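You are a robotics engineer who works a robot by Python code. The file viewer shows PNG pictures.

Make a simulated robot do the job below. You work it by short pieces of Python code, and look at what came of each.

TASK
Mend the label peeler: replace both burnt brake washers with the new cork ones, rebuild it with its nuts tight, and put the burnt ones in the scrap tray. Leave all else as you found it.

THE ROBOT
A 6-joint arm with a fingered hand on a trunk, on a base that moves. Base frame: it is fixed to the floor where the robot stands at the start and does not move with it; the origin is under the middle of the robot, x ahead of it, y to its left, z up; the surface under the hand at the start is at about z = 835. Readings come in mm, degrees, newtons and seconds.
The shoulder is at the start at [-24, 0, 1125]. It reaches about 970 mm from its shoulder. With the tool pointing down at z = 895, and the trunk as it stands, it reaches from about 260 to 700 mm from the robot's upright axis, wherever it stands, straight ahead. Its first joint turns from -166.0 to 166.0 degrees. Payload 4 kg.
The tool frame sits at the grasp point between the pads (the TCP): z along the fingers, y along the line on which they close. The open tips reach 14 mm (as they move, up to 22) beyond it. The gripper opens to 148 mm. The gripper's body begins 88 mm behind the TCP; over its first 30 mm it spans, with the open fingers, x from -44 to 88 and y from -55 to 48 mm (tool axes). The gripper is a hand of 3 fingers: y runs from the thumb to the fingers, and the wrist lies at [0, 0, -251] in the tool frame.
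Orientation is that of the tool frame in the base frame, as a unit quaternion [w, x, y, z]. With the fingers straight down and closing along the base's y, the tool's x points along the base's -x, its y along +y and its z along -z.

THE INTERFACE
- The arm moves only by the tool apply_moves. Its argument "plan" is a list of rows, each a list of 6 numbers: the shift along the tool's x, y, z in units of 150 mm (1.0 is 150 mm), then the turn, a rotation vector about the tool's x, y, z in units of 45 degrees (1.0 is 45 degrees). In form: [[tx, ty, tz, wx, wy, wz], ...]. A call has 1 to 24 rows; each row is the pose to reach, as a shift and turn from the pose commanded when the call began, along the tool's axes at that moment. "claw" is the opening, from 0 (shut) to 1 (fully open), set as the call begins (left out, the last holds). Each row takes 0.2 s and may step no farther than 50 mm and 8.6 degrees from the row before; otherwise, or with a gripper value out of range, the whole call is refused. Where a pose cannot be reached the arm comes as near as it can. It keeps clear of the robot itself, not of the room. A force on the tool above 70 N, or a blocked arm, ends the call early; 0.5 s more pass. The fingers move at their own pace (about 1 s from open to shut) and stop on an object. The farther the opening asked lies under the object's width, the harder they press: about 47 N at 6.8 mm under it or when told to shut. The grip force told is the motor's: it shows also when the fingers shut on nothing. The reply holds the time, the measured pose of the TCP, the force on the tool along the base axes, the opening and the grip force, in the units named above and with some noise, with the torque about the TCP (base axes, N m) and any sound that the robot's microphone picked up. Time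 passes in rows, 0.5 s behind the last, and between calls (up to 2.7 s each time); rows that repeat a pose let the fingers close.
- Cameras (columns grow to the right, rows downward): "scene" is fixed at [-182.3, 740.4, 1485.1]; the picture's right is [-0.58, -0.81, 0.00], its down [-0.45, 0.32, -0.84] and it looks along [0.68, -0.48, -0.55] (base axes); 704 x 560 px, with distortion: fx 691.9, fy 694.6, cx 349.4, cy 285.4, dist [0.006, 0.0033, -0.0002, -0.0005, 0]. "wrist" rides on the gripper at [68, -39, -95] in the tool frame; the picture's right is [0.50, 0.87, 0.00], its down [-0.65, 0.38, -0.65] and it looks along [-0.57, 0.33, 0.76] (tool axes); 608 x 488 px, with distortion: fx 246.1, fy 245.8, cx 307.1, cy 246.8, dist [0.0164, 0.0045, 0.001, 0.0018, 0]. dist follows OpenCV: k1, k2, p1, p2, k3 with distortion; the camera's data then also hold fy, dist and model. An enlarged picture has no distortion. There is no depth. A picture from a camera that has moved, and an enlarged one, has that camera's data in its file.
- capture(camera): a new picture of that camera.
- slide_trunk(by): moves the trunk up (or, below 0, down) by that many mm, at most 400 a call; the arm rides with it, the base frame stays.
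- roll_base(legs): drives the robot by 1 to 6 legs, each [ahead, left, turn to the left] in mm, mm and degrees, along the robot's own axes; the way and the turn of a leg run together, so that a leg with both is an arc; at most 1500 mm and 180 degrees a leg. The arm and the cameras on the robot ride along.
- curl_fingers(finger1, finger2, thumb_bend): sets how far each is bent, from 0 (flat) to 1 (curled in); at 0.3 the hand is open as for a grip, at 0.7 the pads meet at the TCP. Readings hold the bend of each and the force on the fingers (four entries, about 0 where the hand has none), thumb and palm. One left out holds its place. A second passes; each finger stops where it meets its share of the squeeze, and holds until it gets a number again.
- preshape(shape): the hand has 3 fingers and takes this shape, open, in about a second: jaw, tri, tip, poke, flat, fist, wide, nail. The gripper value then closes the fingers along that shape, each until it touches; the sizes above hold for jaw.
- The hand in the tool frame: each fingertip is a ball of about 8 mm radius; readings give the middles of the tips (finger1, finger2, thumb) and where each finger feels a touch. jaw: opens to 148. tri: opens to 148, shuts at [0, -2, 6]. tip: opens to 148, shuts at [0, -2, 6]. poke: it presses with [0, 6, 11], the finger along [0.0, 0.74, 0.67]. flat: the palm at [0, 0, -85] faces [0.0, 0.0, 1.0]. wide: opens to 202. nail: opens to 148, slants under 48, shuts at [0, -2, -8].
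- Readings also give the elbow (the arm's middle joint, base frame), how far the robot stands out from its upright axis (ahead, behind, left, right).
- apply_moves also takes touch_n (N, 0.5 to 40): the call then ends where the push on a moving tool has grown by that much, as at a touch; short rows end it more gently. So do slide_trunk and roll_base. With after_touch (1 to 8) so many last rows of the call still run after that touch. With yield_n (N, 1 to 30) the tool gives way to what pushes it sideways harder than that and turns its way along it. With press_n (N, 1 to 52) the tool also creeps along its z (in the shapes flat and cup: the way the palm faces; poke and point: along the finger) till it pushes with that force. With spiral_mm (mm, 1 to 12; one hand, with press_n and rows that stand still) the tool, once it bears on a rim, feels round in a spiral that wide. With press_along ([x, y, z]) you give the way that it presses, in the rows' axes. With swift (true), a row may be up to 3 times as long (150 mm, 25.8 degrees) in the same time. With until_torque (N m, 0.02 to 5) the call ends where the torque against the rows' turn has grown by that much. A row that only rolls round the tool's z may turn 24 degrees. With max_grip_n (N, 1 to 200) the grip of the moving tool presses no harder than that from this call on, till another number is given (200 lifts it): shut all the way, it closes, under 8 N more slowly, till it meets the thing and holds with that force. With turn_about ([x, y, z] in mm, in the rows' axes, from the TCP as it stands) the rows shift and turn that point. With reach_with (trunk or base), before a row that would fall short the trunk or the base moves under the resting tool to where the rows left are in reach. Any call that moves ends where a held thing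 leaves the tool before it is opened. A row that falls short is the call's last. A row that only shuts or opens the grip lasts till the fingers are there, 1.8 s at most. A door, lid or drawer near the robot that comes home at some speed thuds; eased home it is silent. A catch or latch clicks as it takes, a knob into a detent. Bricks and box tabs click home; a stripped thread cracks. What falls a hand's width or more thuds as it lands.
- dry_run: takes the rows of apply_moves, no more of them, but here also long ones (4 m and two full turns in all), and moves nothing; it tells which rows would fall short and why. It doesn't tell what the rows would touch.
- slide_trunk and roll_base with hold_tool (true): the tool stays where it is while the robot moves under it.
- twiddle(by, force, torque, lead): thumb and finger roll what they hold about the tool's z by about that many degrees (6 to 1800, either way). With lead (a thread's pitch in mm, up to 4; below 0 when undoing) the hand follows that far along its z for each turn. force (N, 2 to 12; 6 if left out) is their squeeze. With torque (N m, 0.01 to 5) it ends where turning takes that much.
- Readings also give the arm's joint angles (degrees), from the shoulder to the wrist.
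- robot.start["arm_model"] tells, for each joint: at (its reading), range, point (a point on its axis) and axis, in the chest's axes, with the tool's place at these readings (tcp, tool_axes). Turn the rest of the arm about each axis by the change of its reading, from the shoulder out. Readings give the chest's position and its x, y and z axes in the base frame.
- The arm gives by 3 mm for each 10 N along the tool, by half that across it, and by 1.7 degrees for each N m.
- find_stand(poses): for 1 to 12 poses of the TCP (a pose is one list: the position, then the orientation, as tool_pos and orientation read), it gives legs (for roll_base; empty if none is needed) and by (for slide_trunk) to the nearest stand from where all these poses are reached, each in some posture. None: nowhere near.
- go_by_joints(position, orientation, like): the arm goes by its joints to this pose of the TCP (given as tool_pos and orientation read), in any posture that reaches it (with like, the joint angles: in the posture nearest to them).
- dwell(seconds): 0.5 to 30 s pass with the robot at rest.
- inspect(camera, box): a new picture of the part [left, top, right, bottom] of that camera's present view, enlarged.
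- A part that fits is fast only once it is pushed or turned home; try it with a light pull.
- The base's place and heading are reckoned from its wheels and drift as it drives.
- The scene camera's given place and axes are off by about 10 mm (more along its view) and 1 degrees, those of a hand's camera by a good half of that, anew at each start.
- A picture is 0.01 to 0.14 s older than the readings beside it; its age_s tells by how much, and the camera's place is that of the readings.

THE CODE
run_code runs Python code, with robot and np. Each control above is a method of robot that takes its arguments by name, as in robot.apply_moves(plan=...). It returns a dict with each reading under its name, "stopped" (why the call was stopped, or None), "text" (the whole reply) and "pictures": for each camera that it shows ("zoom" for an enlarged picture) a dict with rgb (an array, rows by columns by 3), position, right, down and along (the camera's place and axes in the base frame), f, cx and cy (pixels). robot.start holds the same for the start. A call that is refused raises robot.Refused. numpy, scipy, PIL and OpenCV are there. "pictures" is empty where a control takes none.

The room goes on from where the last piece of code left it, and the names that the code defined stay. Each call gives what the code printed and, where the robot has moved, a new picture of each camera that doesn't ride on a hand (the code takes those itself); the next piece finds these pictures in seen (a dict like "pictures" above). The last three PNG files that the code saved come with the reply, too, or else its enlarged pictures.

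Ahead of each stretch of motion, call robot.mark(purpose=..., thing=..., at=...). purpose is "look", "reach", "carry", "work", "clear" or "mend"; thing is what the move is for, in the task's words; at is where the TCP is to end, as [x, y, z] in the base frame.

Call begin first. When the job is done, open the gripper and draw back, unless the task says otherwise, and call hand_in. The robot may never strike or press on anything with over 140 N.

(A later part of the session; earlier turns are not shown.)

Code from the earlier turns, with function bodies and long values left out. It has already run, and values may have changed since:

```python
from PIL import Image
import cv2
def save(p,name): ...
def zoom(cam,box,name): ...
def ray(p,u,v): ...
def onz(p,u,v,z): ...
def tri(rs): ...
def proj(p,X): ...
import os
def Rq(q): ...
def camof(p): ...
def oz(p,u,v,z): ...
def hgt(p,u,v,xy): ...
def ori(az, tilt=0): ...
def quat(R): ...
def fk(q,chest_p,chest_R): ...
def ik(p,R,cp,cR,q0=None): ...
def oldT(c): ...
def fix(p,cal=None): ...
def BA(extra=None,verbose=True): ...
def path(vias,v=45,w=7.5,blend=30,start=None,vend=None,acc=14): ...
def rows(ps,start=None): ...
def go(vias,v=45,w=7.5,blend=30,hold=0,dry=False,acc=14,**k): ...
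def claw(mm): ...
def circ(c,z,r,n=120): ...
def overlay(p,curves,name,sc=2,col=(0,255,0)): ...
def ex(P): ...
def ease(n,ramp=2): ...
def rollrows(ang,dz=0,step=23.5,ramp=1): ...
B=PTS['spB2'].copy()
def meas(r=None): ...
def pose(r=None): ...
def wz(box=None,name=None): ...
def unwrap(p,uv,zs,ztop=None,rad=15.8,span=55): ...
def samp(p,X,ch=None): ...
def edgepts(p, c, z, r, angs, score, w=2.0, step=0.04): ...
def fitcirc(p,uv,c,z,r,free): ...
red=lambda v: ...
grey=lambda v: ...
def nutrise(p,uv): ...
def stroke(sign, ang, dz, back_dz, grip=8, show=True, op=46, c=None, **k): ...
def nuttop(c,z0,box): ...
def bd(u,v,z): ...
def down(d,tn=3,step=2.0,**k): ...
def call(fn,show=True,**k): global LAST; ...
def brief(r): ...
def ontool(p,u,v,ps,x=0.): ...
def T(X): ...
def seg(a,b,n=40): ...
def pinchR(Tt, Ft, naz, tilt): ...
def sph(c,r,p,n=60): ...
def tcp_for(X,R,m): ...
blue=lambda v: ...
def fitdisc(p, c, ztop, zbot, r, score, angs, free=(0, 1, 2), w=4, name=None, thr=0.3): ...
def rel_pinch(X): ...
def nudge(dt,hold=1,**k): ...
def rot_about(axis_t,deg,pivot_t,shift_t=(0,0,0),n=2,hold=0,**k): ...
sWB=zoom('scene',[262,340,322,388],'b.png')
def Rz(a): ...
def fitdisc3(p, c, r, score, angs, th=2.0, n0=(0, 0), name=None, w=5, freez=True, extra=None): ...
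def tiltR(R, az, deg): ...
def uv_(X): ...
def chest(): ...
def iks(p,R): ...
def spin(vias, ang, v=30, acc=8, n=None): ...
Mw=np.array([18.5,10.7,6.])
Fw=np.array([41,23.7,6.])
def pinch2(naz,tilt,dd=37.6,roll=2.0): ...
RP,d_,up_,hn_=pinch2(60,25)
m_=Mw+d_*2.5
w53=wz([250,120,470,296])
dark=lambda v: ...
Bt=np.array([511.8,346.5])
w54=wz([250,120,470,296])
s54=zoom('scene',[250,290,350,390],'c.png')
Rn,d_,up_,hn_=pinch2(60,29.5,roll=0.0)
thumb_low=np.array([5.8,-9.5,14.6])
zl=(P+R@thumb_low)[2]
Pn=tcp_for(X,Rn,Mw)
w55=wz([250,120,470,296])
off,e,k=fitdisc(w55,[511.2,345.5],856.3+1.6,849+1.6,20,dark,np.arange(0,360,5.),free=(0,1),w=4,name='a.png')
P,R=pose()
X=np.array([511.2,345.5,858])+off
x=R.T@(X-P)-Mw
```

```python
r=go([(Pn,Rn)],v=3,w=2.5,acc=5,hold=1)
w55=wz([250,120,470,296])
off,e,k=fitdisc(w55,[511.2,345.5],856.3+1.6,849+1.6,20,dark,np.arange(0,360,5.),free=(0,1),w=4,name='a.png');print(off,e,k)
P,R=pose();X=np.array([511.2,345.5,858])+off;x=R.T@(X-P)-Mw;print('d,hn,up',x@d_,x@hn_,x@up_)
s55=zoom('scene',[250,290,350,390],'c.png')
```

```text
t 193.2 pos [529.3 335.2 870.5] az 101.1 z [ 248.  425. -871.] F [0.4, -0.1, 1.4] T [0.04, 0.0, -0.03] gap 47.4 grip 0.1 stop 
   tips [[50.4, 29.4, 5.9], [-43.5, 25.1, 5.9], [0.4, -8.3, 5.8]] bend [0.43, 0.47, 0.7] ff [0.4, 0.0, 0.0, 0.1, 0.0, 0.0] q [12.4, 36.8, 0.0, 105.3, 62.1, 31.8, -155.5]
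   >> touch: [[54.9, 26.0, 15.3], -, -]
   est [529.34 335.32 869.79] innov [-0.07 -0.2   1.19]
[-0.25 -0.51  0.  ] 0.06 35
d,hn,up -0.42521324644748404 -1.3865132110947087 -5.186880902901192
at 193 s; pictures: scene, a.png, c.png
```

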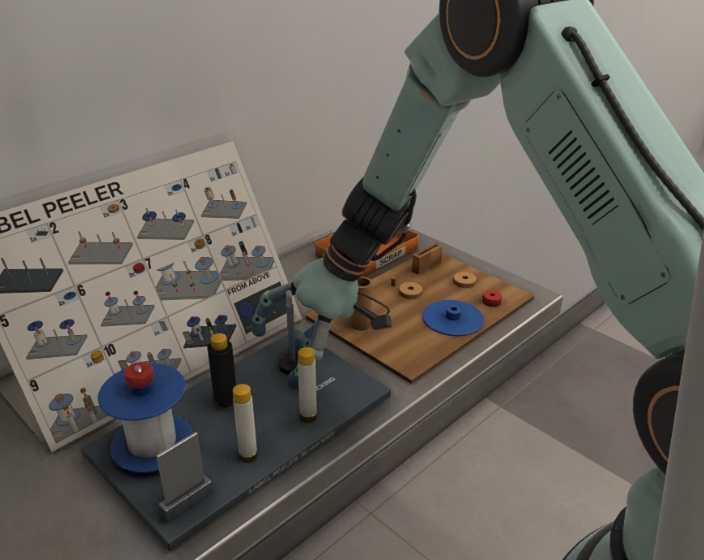

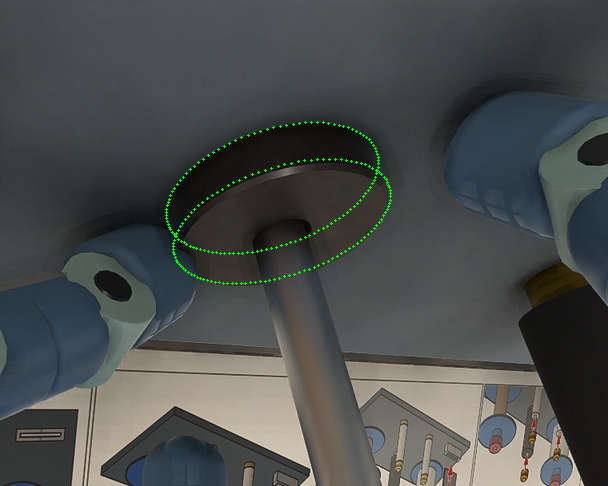

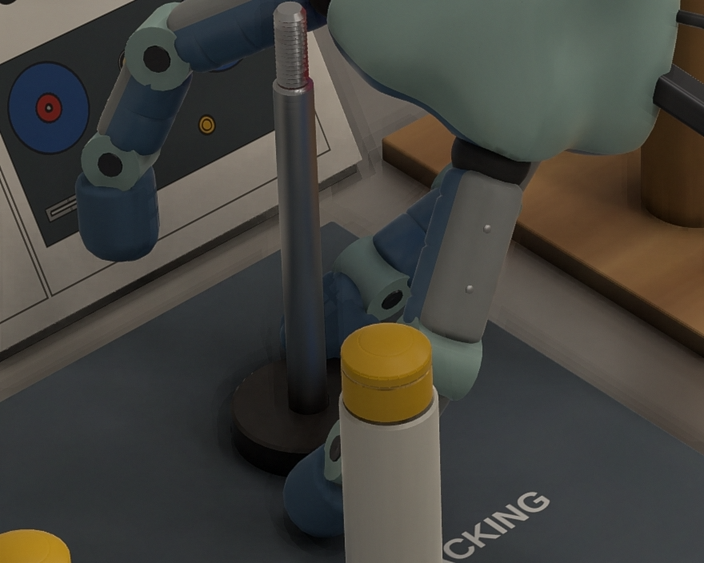

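```python
r=call('curl_fingers',finger1=0.505)
w56=wz([250,120,470,296],'a.png')
```

```text
t 194.5 pos [529.2 335.4 870.4] az 101.2 z [ 246.  425. -871.] F [0.2, 0.2, 0.9] T [0.0, 0.04, -0.02] gap 34.3 grip 1.3 stop 
   tips [[38.1, 22.7, 5.8], [-43.5, 25.1, 5.9], [0.4, -8.3, 5.8]] bend [0.5, 0.47, 0.7] ff [1.5, 0.1, 0.1, 0.0, 1.3, 0.1] q [12.4, 36.8, 0.0, 105.3, 62.0, 31.8, -155.4]
   >> mean force: [0.21, -0.04, 0.34]
   >> touch: [[35.7, 17.3, 7.6], -, [5.2, -5.5, 8.3]]
   est [529.28 335.35 870.03] innov [-0.14  0.08  0.61]
at 195 s; pictures: scene, a.png
```

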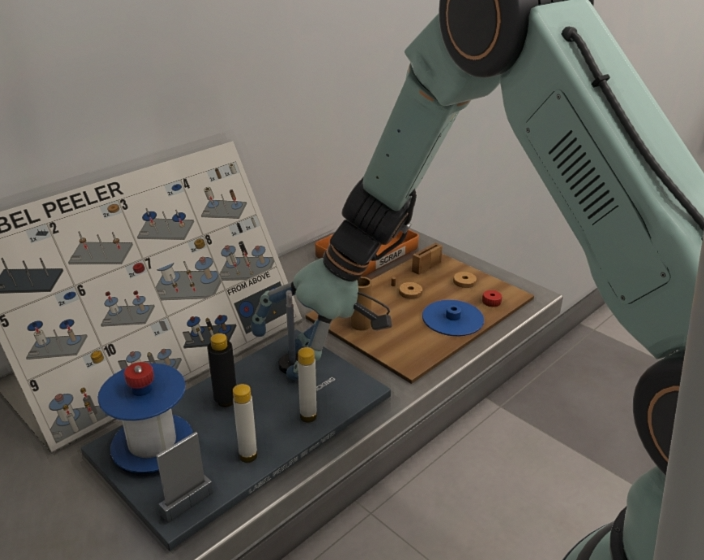

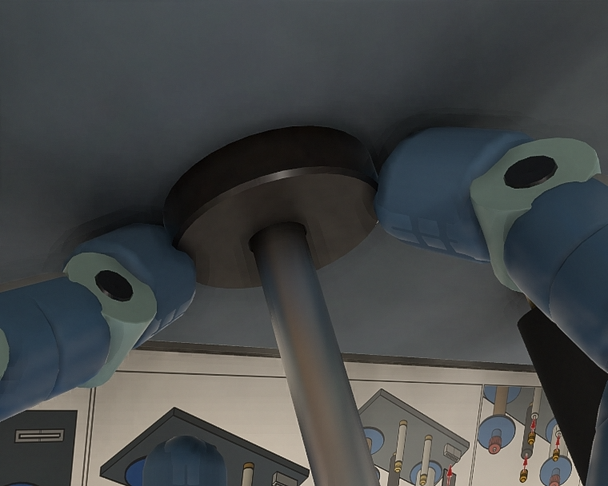

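```python
robot.mark(purpose='carry',thing='burnt brake washer of the backing reel',at=[700,70,875])
P,R=pose()
r=go([(P+[0,0,3],None,0,2),(P+[0,0,25],None)],v=6,acc=3)
w57=wz([250,120,470,296],'a.png')
s57=zoom('scene',[250,290,350,390],'c.png')
```

```text
t 195.8 pos [530.  334.8 875.3] az 101.2 z [ 244.  425. -872.] F [-0.6, 0.1, -0.5] T [-0.01, 0.05, 0.04] gap 35.0 grip 0.1 stop stopped in row 4: the held thing left the tool; the commanded pose is now the measured one
   tips [[38.1, 22.7, 5.8], [-43.5, 25.1, 5.9], [-0.1, -9.2, 6.2]] bend [0.5, 0.47, 0.7] ff [0.0, 0.0, 0.0, 0.0, 0.0, 0.0] q [12.4, 36.1, 0.0, 105.5, 61.1, 32.1, -154.4]
   est [530.  334.8 875.3] innov None
at 196 s; pictures: scene, a.png, c.png
```

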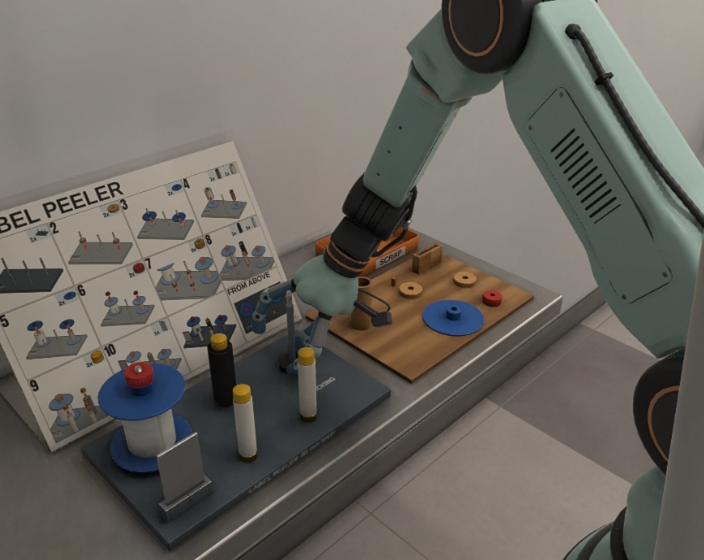

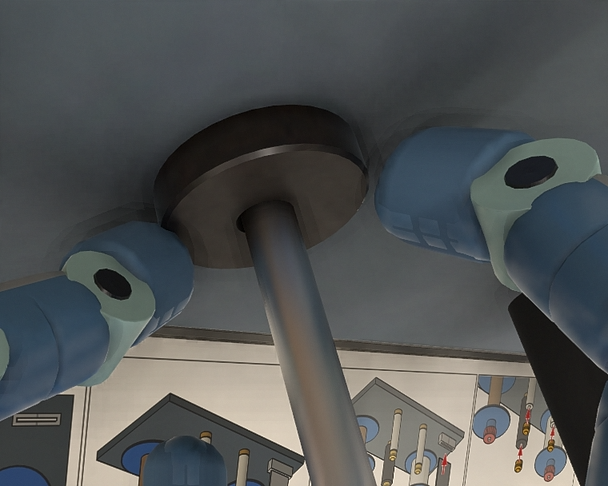

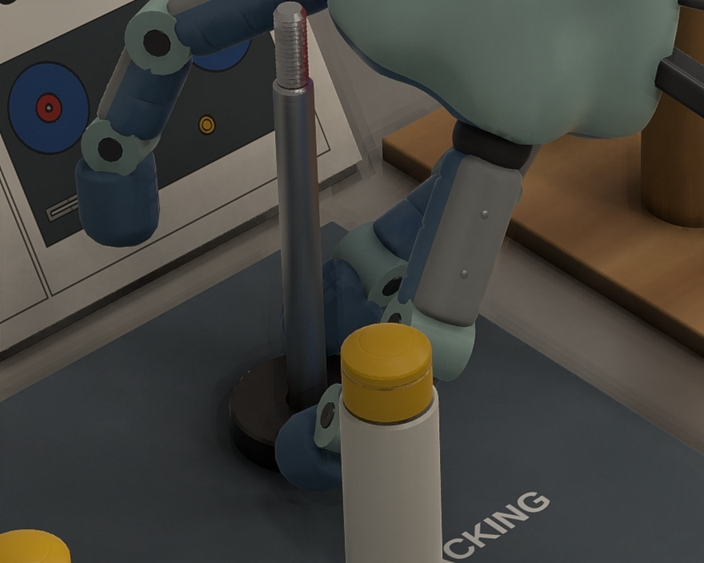

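```python
robot.mark(purpose='mend',thing='burnt brake washer of the backing reel',at=[529.5,335.3,868.5])
r=call('curl_fingers',finger1=0.455)
Rn,d_,up_,hn_=pinch2(60,29.5,roll=0.8)
P1=np.array([529.9,335.0,868.2])
r=go([(P1,Rn)],v=2.5,w=2.5,acc=5,hold=2)
w58=wz([250,120,470,296])
off,e,k=fitdisc(w58,[511.2,345.5],856.3+1.6,849+1.6,20,dark,np.arange(0,360,5.),free=(0,1),w=4,name='a.png');print(off,e,k)
P,R=pose();X=np.array([511.2,345.5,858])+off;x=R.T@(X-P)-Mw;print('d,hn,up',x@d_,x@hn_,x@up_)
```

```text
t 196.8 pos [529.8 334.9 875.5] az 101.2 z [ 246.  425. -871.] F [-0.1, -0.3, 0.6] T [0.05, -0.01, -0.01] gap 43.7 grip 0.1 stop 
   tips [[46.8, 27.7, 6.1], [-43.5, 25.1, 5.9], [0.1, -7.3, 4.9]] bend [0.45, 0.47, 0.7] ff [0.0, 0.0, 0.0, 0.1, 0.1, 0.0] q [12.4, 36.1, 0.0, 105.5, 61.1, 32.1, -154.4]
   >> mean force: [-0.18, -0.17, 0.12]
   est [529.92 334.84 875.38] innov [-0.2  0.1  0.2]
t 197.9 pos [529.3 335.4 868.8] az 101.6 z [ 236.  433. -870.] F [0.9, -0.9, 1.9] T [0.01, 0.01, -0.03] gap 44.1 grip 0.2 stop 
   tips [[46.8, 27.7, 6.1], [-43.5, 25.1, 5.9], [0.5, -8.1, 5.6]] bend [0.45, 0.47, 0.7] ff [0.3, 0.0, 0.0, 0.0, 0.1, 0.0] q [12.6, 37.1, 0.0, 104.8, 61.1, 32.6, -154.9]
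   >> mean force: [0.66, -0.8, 1.57]
   >> touch: [[51.2, 23.9, 15.6], -, -]
   est [529.66 335.16 868.44] innov [-0.6  0.4  0.6]
[-0.89 -0.91  0.  ] 0.08 31
d,hn,up 0.20979469179093763 -1.8967262526729787 -4.075847367176932
at 198 s; pictures: scene, a.png
```

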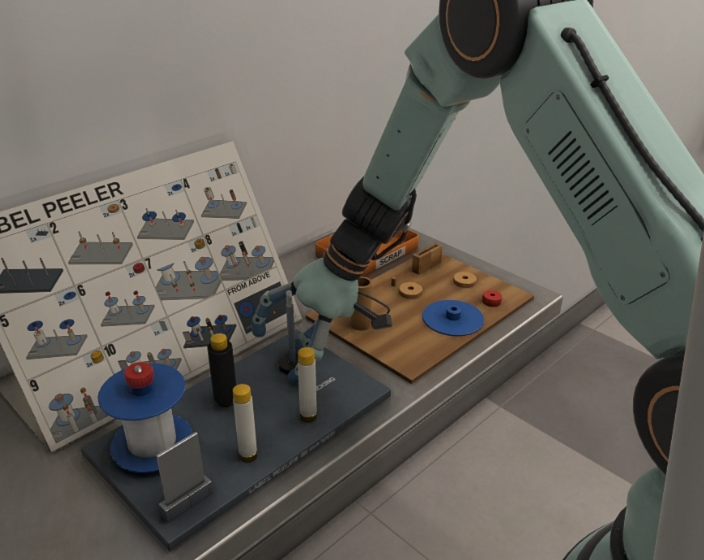

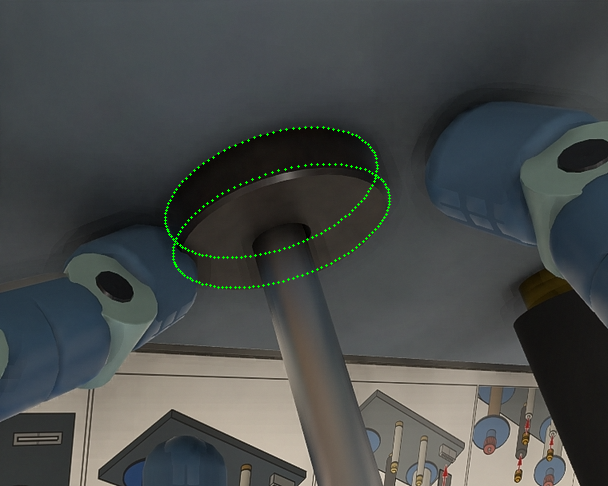

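```python
ax=np.cross(d_,up_)
r=rot_about(ax,1.2,Fw,shift_t=-up_*0.9-hn_*0.6,hold=2)
w59=wz([250,120,470,296],'a.png')
```

```text
t 199.2 pos [529.5 333.9 869.1] az 101.1 z [ 222.  444. -868.] F [2.8, -2.6, 6.6] T [0.02, 0.06, -0.02] gap 42.0 grip 3.5 stop 
   tips [[47.4, 26.1, 6.6], [-43.5, 25.1, 5.9], [0.7, -6.0, 6.0]] bend [0.45, 0.47, 0.7] ff [1.9, 0.0, 0.1, 0.1, 3.9, 0.0] q [13.0, 37.7, 0.0, 103.9, 60.0, 34.0, -153.4]
   >> mean force: [2.46, -1.52, 5.02]
   >> touch: [[50.6, 23.3, 15.0], -, [4.8, -8.0, 15.5]]
   est [529.49 334.56 866.55] innov [ 0.01 -0.66  2.55]
at 199 s; pictures: scene, a.png
```

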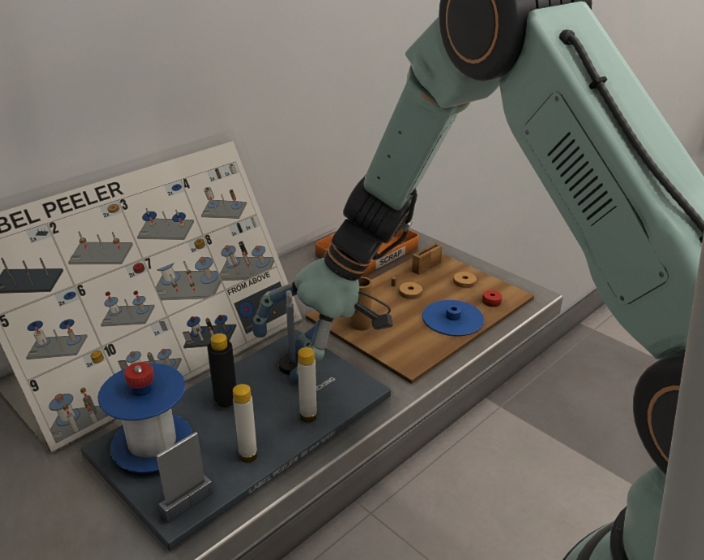

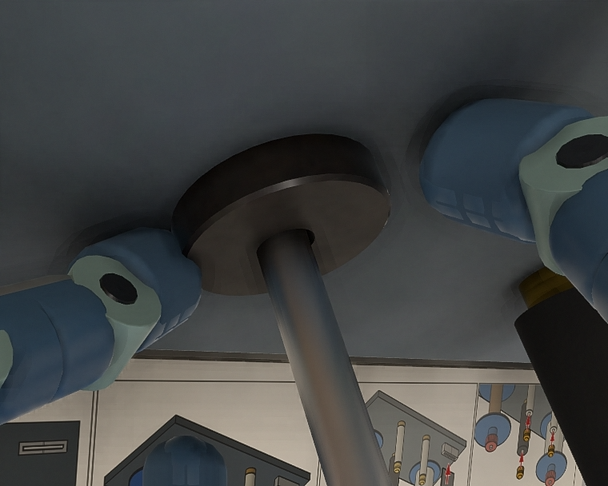

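```python
r=call('curl_fingers',finger1=0.53)
w60=wz([250,120,470,296],'a.png')
```

```text
t 200.4 pos [529.1 333.5 867.7] az 101.1 z [ 224.  442. -869.] F [1.3, -2.8, 3.3] T [-0.02, 0.05, -0.01] gap 34.2 grip 1.1 stop 
   tips [[37.9, 25.5, 5.2], [-43.5, 25.1, 5.9], [0.6, -6.2, 5.9]] bend [0.5, 0.47, 0.7] ff [0.0, 0.0, 0.0, 0.1, 1.7, 0.0] q [13.0, 37.7, 0.0, 104.0, 60.1, 33.9, -153.6]
   >> mean force: [1.93, -1.36, 4.82]
   >> touch: [-, -, [5.2, -7.1, 13.3]]
   est [529.49 334.56 866.55] innov [-0.39 -1.06  1.15]
at 200 s; pictures: scene, a.png
```

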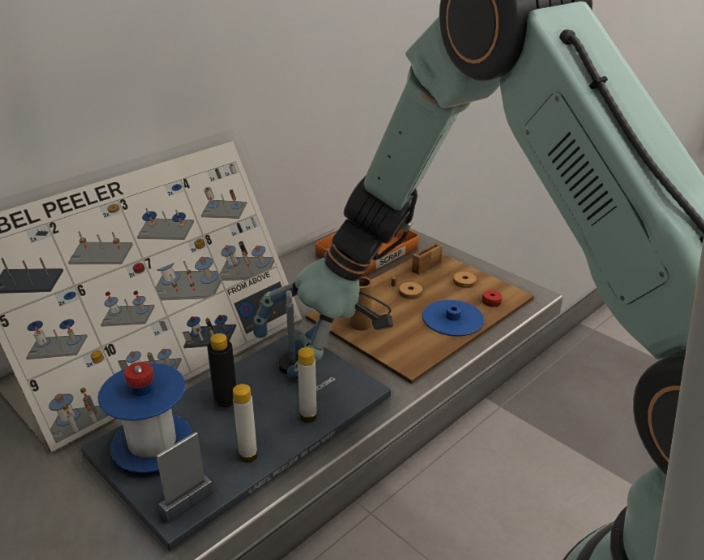

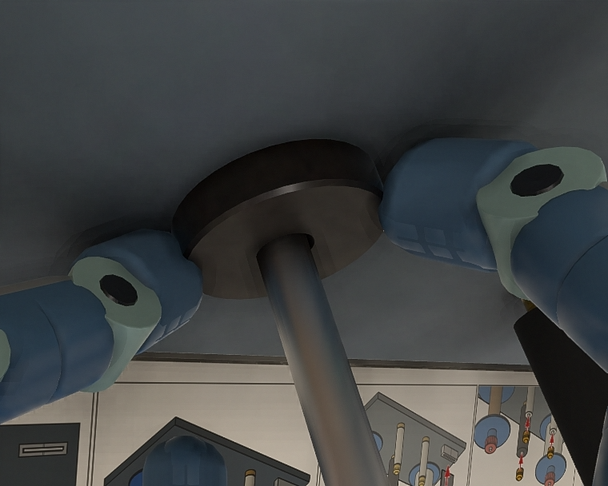

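```python
r=call('dwell',seconds=0.6)
w61=wz([250,120,470,296],'a.png')
```

```text
t 201.0 pos [529.2 334.9 868. ] az 101.2 z [ 223.  442. -869.] F [2.7, -0.7, 4.7] T [0.02, 0.02, 0.0] gap 34.2 grip 1.7 stop 
   tips [[38.5, 24.4, 5.3], [-43.5, 25.1, 5.9], [0.3, -7.0, 5.3]] bend [0.5, 0.47, 0.69] ff [0.0, 0.1, 0.1, 0.1, 2.8, 0.0] q [13.0, 37.7, 0.0, 104.0, 60.1, 34.0, -153.6]
   >> mean force: [2.44, -1.96, 4.49]
   >> touch: [-, -, [5.5, -7.5, 14.0]]
   est [529.49 334.56 866.55] innov [-0.29  0.34  1.45]
at 201 s; pictures: scene, a.png
```

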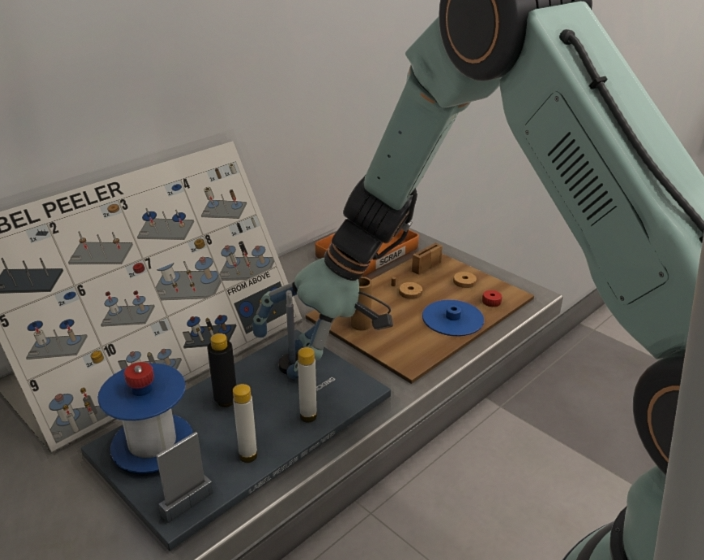

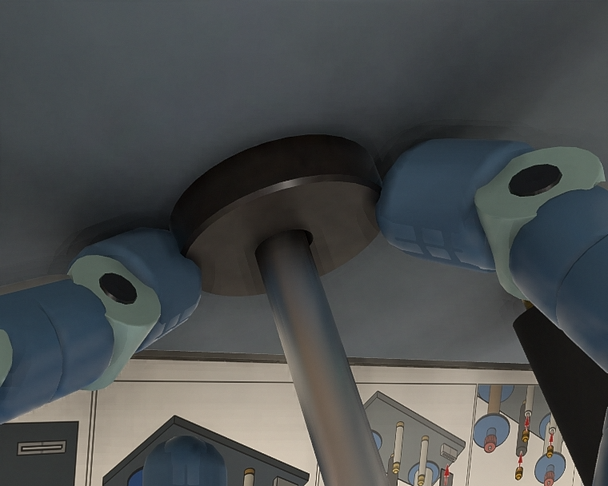

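```python
r=rot_about(ax,-1.5,np.array([5,-7.5,14.]),shift_t=up_*0.3,hold=0)
r=call('curl_fingers',finger1=0.54)
w62=wz([250,120,470,296],'a.png')
```

```text
t 201.9 pos [529.3 334.5 868.3] az 101.4 z [ 239.  432. -870.] F [2.9, -3.5, 3.8] T [-0.01, 0.02, 0.0] gap 33.4 grip 0.1 stop 
   tips [[37.4, 25.3, 5.0], [-43.5, 25.1, 5.9], [0.1, -6.2, 5.4]] bend [0.5, 0.47, 0.7] ff [0.0, 0.0, 0.0, 0.1, 0.8, 0.0] q [12.7, 37.2, 0.0, 104.9, 61.5, 32.6, -155.4]
   >> touch: [-, -, [5.1, -6.7, 15.0]]
   est [529.12 334.78 866.85] innov [ 0.18 -0.28  1.45]
t 203.2 pos [528.8 335.1 868.5] az 101.5 z [ 237.  432. -870.] F [0.7, -1.2, 3.6] T [0.01, 0.06, -0.02] gap 33.3 grip 0.4 stop 
   tips [[37.0, 24.5, 7.3], [-43.5, 25.1, 5.9], [0.2, -6.9, 5.6]] bend [0.5, 0.47, 0.7] ff [0.0, 0.1, 0.0, 0.0, 0.4, 0.0] q [12.7, 37.2, 0.0, 104.9, 61.5, 32.6, -155.3]
   >> mean force: [1.11, -0.68, 4.44]
   >> touch: [-, -, [5.5, -9.2, 15.1]]
   est [529.12 334.78 866.85] innov [-0.32  0.32  1.65]
at 203 s; pictures: scene, a.png
```

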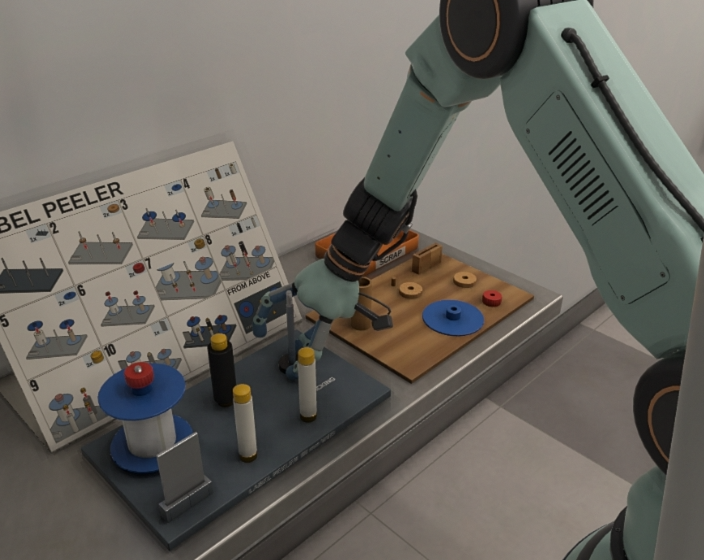

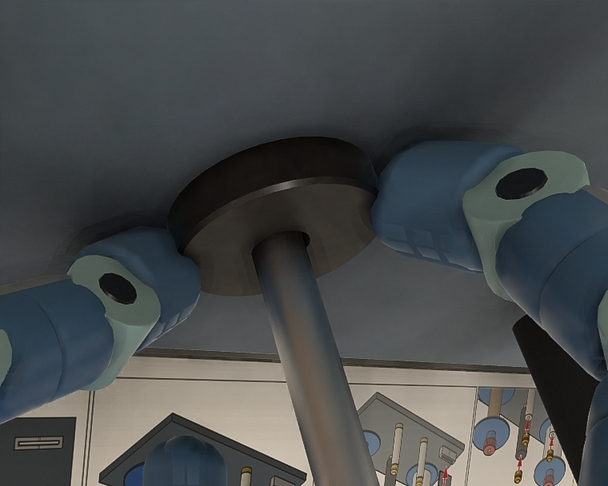

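```python
r=nudge(up_*1.2+hn_*0.3,hold=1)
r=call('curl_fingers',finger1=0.54)
w63=wz([250,120,470,296],'a.png')
```

```text
t 204.1 pos [527.5 335.8 869.1] az 101.5 z [ 238.  434. -869.] F [0.4, -0.2, 3.4] T [0.02, 0.04, -0.02] gap 34.2 grip 0.3 stop 
   tips [[36.7, 23.1, 7.5], [-43.5, 25.1, 5.9], [0.1, -9.5, 6.0]] bend [0.51, 0.47, 0.69] ff [0.1, 0.0, 0.1, 0.0, 1.6, 0.1] q [12.6, 37.1, 0.0, 105.0, 61.5, 32.6, -155.3]
   >> touch: [-, -, [4.7, -9.9, 14.9]]
   est [529.26 335.04 868.05] innov [-1.76  0.76  1.05]
t 205.5 pos [527.1 335.3 869.3] az 101.5 z [ 238.  434. -869.] F [-0.9, -1.6, 6.5] T [0.08, 0.14, 0.01] gap 26.8 grip 3.8 stop 
   tips [[32.0, 21.2, 5.0], [-43.5, 25.1, 5.9], [-0.4, -6.1, 4.5]] bend [0.54, 0.47, 0.71] ff [6.2, 0.1, 0.0, 0.0, 2.6, 0.1] q [12.7, 37.1, 0.0, 104.9, 61.3, 32.7, -155.1]
   >> mean force: [0.0, -0.64, 4.59]
   >> touch: [[32.2, 18.5, 10.2], -, [4.2, -5.4, 8.6]]
   est [529.26 335.04 868.05] innov [-2.16  0.26  1.25]
at 205 s; pictures: scene, a.png
```

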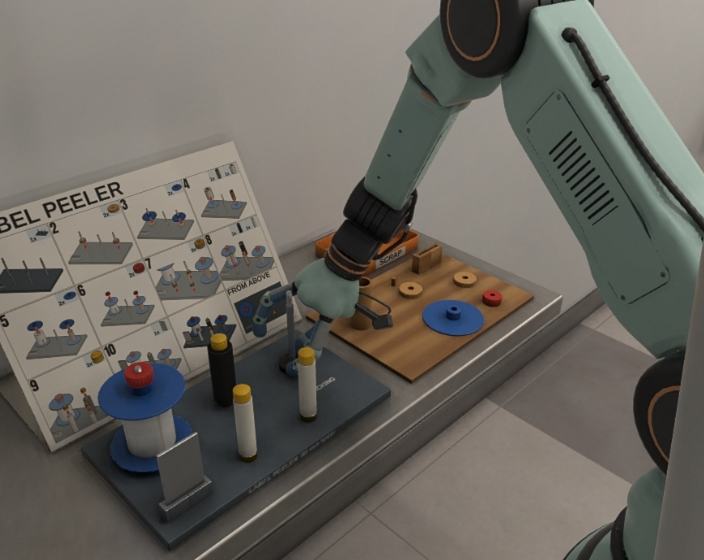

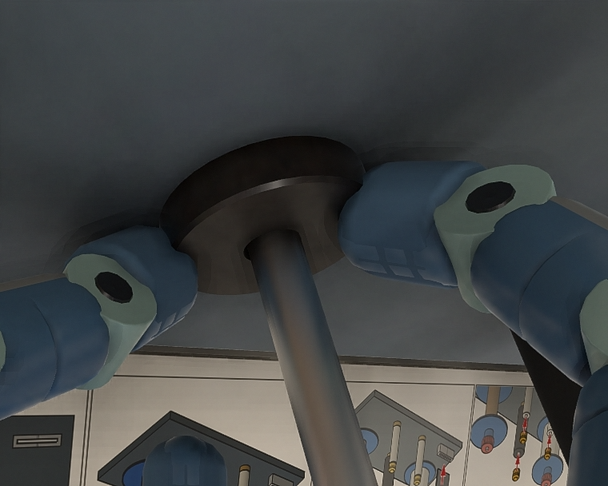

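```python
P,R=pose()
r=go([(P+[0,0,4],None,0,2),(P+[0,0,16],None)],v=5,acc=3)
w64=wz([250,120,470,296],'a.png')
s64=zoom('scene',[250,310,350,390],'c.png')
```

```text
t 207.0 pos [528.2 334.6 879.4] az 101.6 z [ 240.  431. -870.] F [-0.2, -1.2, -0.2] T [-0.04, 0.01, -0.03] gap 27.5 grip 0.1 stop stopped in row 5: the held thing left the tool; the commanded pose is now the measured one
   tips [[33.4, 20.0, 6.4], [-43.5, 25.1, 5.9], [-0.7, -8.2, 5.6]] bend [0.54, 0.47, 0.7] ff [0.1, 0.1, 0.0, 0.1, 0.0, 0.0] q [12.6, 35.8, 0.0, 105.2, 60.3, 32.9, -153.9]
   est [528.2 334.6 879.4] innov None
at 207 s; pictures: scene, a.png, c.png
```

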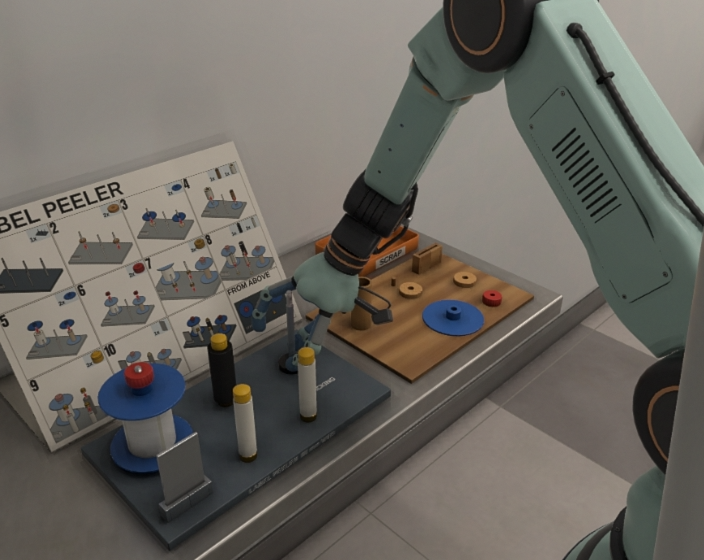

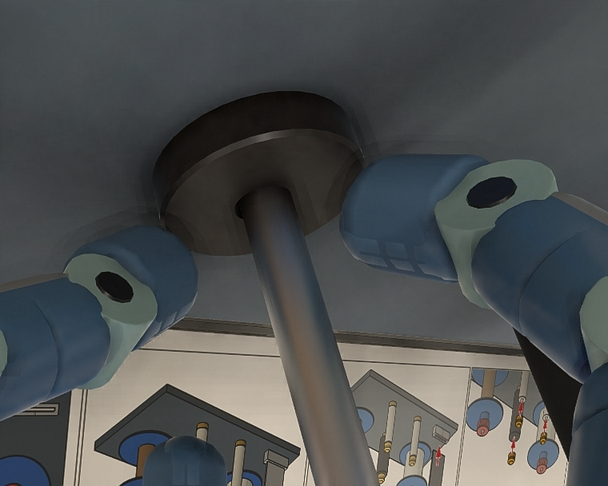

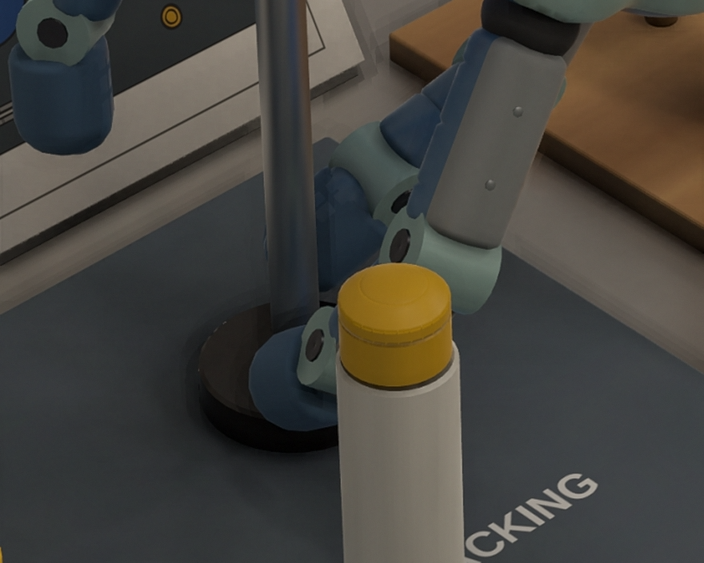

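```python
def crop(p,c,half=34,sc=9):
    f=fix(p);u,v=proj(f,c)[0];k=f['f']/np.dot(np.array(c)-f['position'],f['along'])
    M=np.array([[k/sc,0,u-half*k],[0,k/sc,v-half*k]]);return cv2.warpAffine(p['rgb'],M,(2*half*sc,2*half*sc),flags=cv2.INTER_CUBIC|cv2.WARP_INVERSE_MAP)
s65=zoom('scene',[262,340,322,388],'t.png');os.remove('t.png')
c=[511.2,345.5,853]
ims=[np.clip(crop(p,c,30,7).astype(float)*2.2,0,255).astype(np.uint8) for p in (sWB,s54,s55,s57,s64,s65)]
Image.fromarray(np.vstack([np.hstack(ims[:3]),np.hstack(ims[3:])])).save('a.png')
```

```text
at 207 s; pictures: a.png
```

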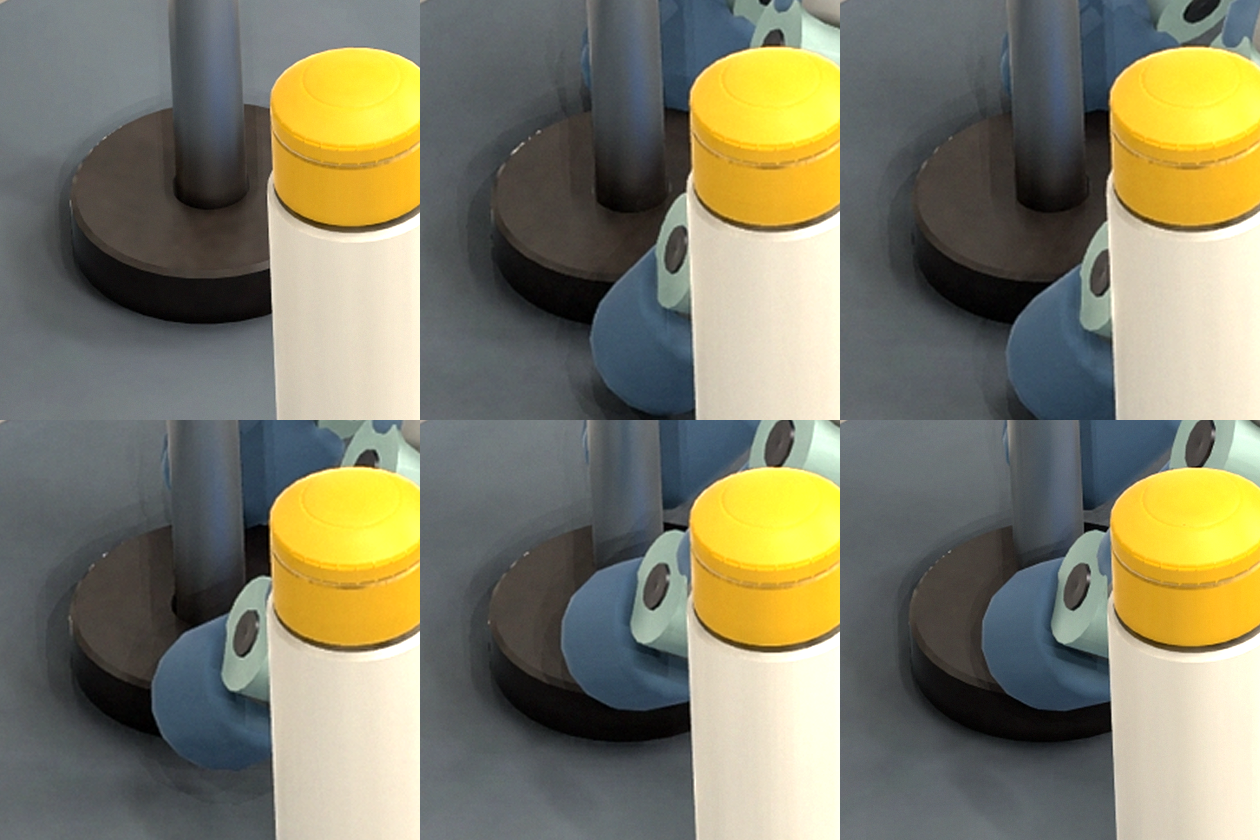

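```python
Tt=np.array([0,7,-7.]);Ff=np.array([50,28.9,6.])
RP,d_,up_,hn_=pinchR(Tt,Ff,60,21)
m_=Tt+d_*31
print(d_,up_,'spindle at K1 level',m_+up_*((-44-m_[2])/up_[2]),'palm',m_+up_*((-88-m_[2])/up_[2]))
r=call('curl_fingers',finger1=0.385,thumb_bend=0.81)
r=go([(tcp_for([511.2,345.5,884],RP,m_),RP)],v=6,w=3,hold=2)
w66=wz([250,120,490,312],'a.png')
s66=zoom('scene',[230,270,380,390],'c.png')
```

```text
[0.89 0.39 0.23] [ 0.05  0.42 -0.91] spindle at K1 level [ 30.27  39.29 -44.  ] palm [ 32.9  59.4 -88. ]
t 208.3 pos [527.9 334.6 879.5] az 101.6 z [ 240.  431. -870.] F [0.3, 0.6, -0.2] T [0.01, 0.0, 0.01] gap 46.7 grip 0.0 stop 
   tips [[54.6, 31.8, 5.6], [-43.5, 25.1, 5.9], [-0.1, 6.0, -5.2]] bend [0.4, 0.47, 0.83] ff [0.0, 0.0, 0.0, 0.0, 0.0, 0.0] q [12.6, 35.8, 0.0, 105.2, 60.3, 32.9, -153.9]
   >> mean force: [0.41, 0.15, 0.09]
   est [528.08 334.6  879.44] innov [-0.3  0.   0.1]
t 210.8 pos [537.6 325.6 875.4] az 85.3 z [ -27.  413. -910.] F [-0.5, -0.1, 0.8] T [-0.02, -0.03, 0.0] gap 50.4 grip 0.1 stop 
   tips [[58.6, 34.1, 6.6], [-43.5, 25.1, 5.9], [0.2, 13.0, -15.0]] bend [0.38, 0.47, 0.82] ff [0.0, 0.1, 0.1, 0.1, 0.0, 0.0] q [12.5, 43.2, 0.0, 87.3, 34.3, 51.0, -114.1]
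   >> mean force: [0.06, -0.01, -0.06]
   est [537.45 326.19 875.  ] innov [ 0.25 -0.98  0.66]
at 211 s; pictures: scene, a.png, c.png
```

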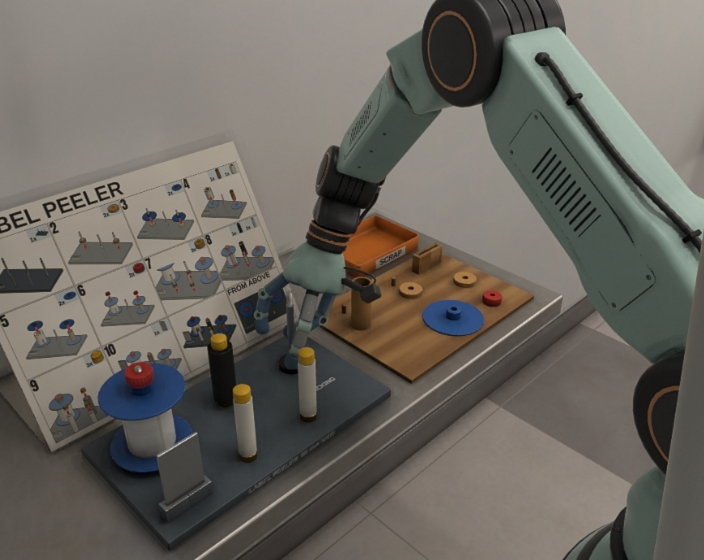

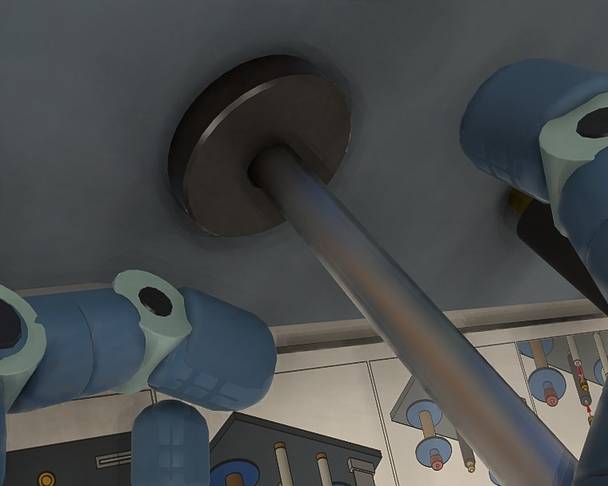

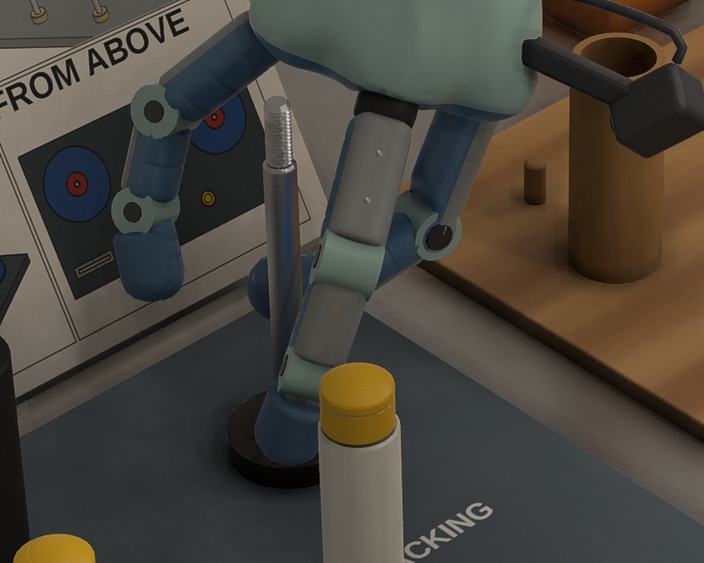

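```python
import inspect as _i
ps=robot.capture(camera='scene')['pictures']['scene'];save(ps,'s0.png')
u=proj(fix(ps),np.array([511.2,345.5,870]));print(u)
u=np.ravel(u)
zoom('scene',[int(u[0]-60),int(u[1]-60),int(u[0]+60),int(u[1]+36)],'s1.png')
pw=wz(None,'w0.png')
```

```text
[[291.7  354.06]]
at 211 s; pictures: s0.png, s1.png, w0.png
```

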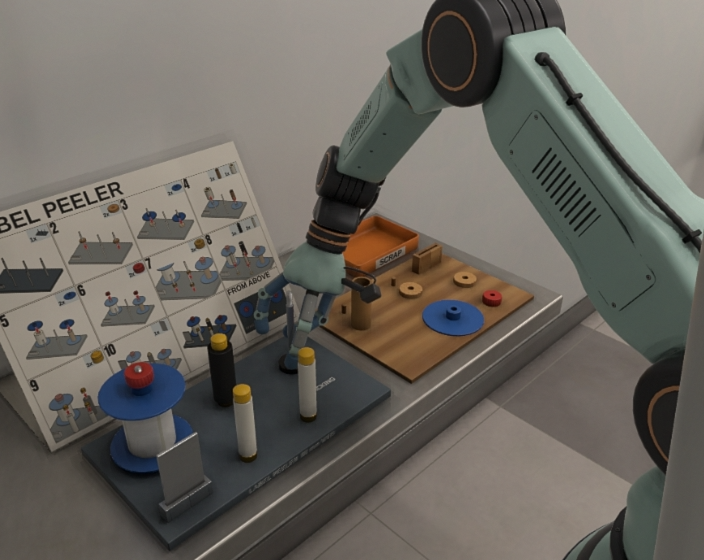

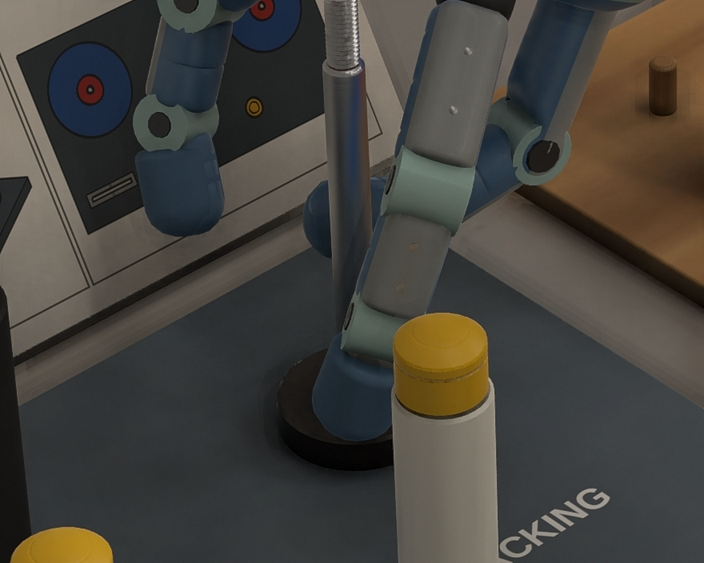

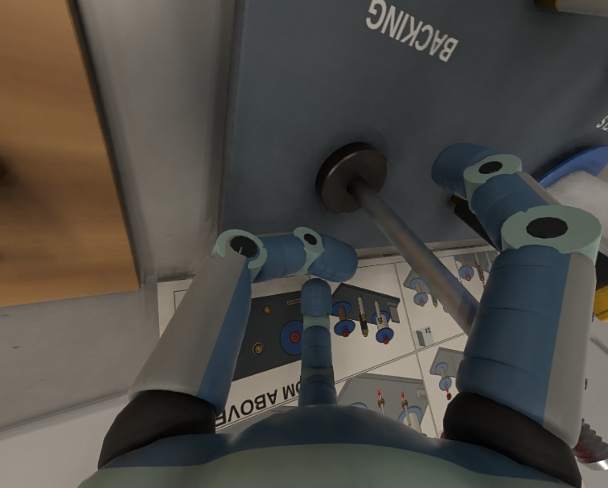

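```python
r=robot.capture(camera='wrist');print(r['text'][:600])
pz=wz([210,200,390,344],'w1.png')
pz2=wz([400,110,600,270],'w2.png')
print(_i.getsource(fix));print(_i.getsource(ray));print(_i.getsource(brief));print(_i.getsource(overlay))
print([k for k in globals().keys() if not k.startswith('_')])
```

```text
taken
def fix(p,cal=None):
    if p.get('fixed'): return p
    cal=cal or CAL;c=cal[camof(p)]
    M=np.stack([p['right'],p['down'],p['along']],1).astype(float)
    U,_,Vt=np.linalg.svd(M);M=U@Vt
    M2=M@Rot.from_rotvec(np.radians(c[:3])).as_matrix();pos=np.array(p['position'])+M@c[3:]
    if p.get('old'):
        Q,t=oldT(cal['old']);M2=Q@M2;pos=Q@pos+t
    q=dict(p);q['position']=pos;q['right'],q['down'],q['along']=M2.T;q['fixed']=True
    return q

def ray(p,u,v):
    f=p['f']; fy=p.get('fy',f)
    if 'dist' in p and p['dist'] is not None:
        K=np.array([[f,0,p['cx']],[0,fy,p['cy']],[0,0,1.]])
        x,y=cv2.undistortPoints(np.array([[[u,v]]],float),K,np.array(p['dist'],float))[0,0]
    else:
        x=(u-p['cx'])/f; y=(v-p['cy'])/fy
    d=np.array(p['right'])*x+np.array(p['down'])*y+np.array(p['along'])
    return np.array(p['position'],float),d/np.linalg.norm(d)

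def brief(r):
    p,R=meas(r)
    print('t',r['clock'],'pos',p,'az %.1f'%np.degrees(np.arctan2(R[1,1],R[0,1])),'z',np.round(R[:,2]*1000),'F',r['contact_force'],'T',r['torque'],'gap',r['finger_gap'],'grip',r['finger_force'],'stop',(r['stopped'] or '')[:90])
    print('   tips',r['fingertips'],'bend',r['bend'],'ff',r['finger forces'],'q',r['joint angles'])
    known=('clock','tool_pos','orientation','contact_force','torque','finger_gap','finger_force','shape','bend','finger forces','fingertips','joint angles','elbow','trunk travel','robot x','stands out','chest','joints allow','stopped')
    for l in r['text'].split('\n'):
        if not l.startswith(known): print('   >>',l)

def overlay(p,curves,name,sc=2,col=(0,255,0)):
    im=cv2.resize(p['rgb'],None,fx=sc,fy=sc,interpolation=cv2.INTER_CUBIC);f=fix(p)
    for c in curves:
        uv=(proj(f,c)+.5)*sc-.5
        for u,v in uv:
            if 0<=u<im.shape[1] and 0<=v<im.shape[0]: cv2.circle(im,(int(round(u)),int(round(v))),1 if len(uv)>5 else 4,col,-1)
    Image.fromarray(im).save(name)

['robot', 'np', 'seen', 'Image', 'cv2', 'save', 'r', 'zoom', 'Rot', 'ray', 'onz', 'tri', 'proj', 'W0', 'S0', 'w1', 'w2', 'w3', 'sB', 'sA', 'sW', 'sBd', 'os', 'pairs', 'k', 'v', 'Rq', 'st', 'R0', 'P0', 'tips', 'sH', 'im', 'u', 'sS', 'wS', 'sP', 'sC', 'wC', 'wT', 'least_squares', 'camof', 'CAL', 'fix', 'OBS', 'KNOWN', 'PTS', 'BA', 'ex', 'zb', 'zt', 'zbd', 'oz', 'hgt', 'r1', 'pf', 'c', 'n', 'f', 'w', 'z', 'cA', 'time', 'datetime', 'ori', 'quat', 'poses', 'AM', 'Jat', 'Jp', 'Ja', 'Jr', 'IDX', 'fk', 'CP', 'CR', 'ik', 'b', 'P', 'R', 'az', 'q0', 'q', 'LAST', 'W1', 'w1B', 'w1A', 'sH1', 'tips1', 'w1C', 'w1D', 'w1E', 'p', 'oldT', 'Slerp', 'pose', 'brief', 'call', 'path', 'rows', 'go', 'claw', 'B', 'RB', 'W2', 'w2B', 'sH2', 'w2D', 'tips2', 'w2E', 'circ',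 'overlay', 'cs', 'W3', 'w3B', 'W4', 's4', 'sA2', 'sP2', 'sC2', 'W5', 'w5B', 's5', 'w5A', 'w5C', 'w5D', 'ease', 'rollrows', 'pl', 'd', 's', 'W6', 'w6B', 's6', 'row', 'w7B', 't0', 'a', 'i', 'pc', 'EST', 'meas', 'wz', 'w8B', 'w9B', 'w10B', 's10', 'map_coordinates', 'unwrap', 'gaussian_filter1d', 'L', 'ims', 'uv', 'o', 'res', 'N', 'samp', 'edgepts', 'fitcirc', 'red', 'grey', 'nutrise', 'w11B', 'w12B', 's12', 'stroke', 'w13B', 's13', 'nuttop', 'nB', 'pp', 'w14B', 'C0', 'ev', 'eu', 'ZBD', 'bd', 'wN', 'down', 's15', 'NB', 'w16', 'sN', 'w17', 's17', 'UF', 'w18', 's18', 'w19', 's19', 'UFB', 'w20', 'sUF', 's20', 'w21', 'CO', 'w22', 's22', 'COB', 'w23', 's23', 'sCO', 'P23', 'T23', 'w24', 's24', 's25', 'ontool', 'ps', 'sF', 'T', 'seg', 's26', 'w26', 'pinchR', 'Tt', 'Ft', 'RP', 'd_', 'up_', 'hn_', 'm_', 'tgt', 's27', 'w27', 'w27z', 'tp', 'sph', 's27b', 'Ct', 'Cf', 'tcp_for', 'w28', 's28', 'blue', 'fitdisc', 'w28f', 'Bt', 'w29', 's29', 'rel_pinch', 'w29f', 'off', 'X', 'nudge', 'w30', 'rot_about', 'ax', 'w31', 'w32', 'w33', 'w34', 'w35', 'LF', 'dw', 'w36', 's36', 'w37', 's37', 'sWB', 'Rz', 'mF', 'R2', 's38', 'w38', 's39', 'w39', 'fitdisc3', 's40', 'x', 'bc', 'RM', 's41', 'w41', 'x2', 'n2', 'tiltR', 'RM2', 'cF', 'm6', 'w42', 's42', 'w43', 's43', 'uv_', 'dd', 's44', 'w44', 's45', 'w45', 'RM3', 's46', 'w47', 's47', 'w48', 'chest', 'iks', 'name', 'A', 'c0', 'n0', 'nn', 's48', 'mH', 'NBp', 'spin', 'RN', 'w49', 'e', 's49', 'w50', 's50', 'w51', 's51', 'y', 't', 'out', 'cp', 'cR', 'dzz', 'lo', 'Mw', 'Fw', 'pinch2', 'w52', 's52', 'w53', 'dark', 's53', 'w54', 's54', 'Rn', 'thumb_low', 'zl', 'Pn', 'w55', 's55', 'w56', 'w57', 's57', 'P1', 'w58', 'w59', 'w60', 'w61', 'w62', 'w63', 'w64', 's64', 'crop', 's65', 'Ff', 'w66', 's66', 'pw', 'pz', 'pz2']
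at 211 s; pictures: w1.png, w2.png
```

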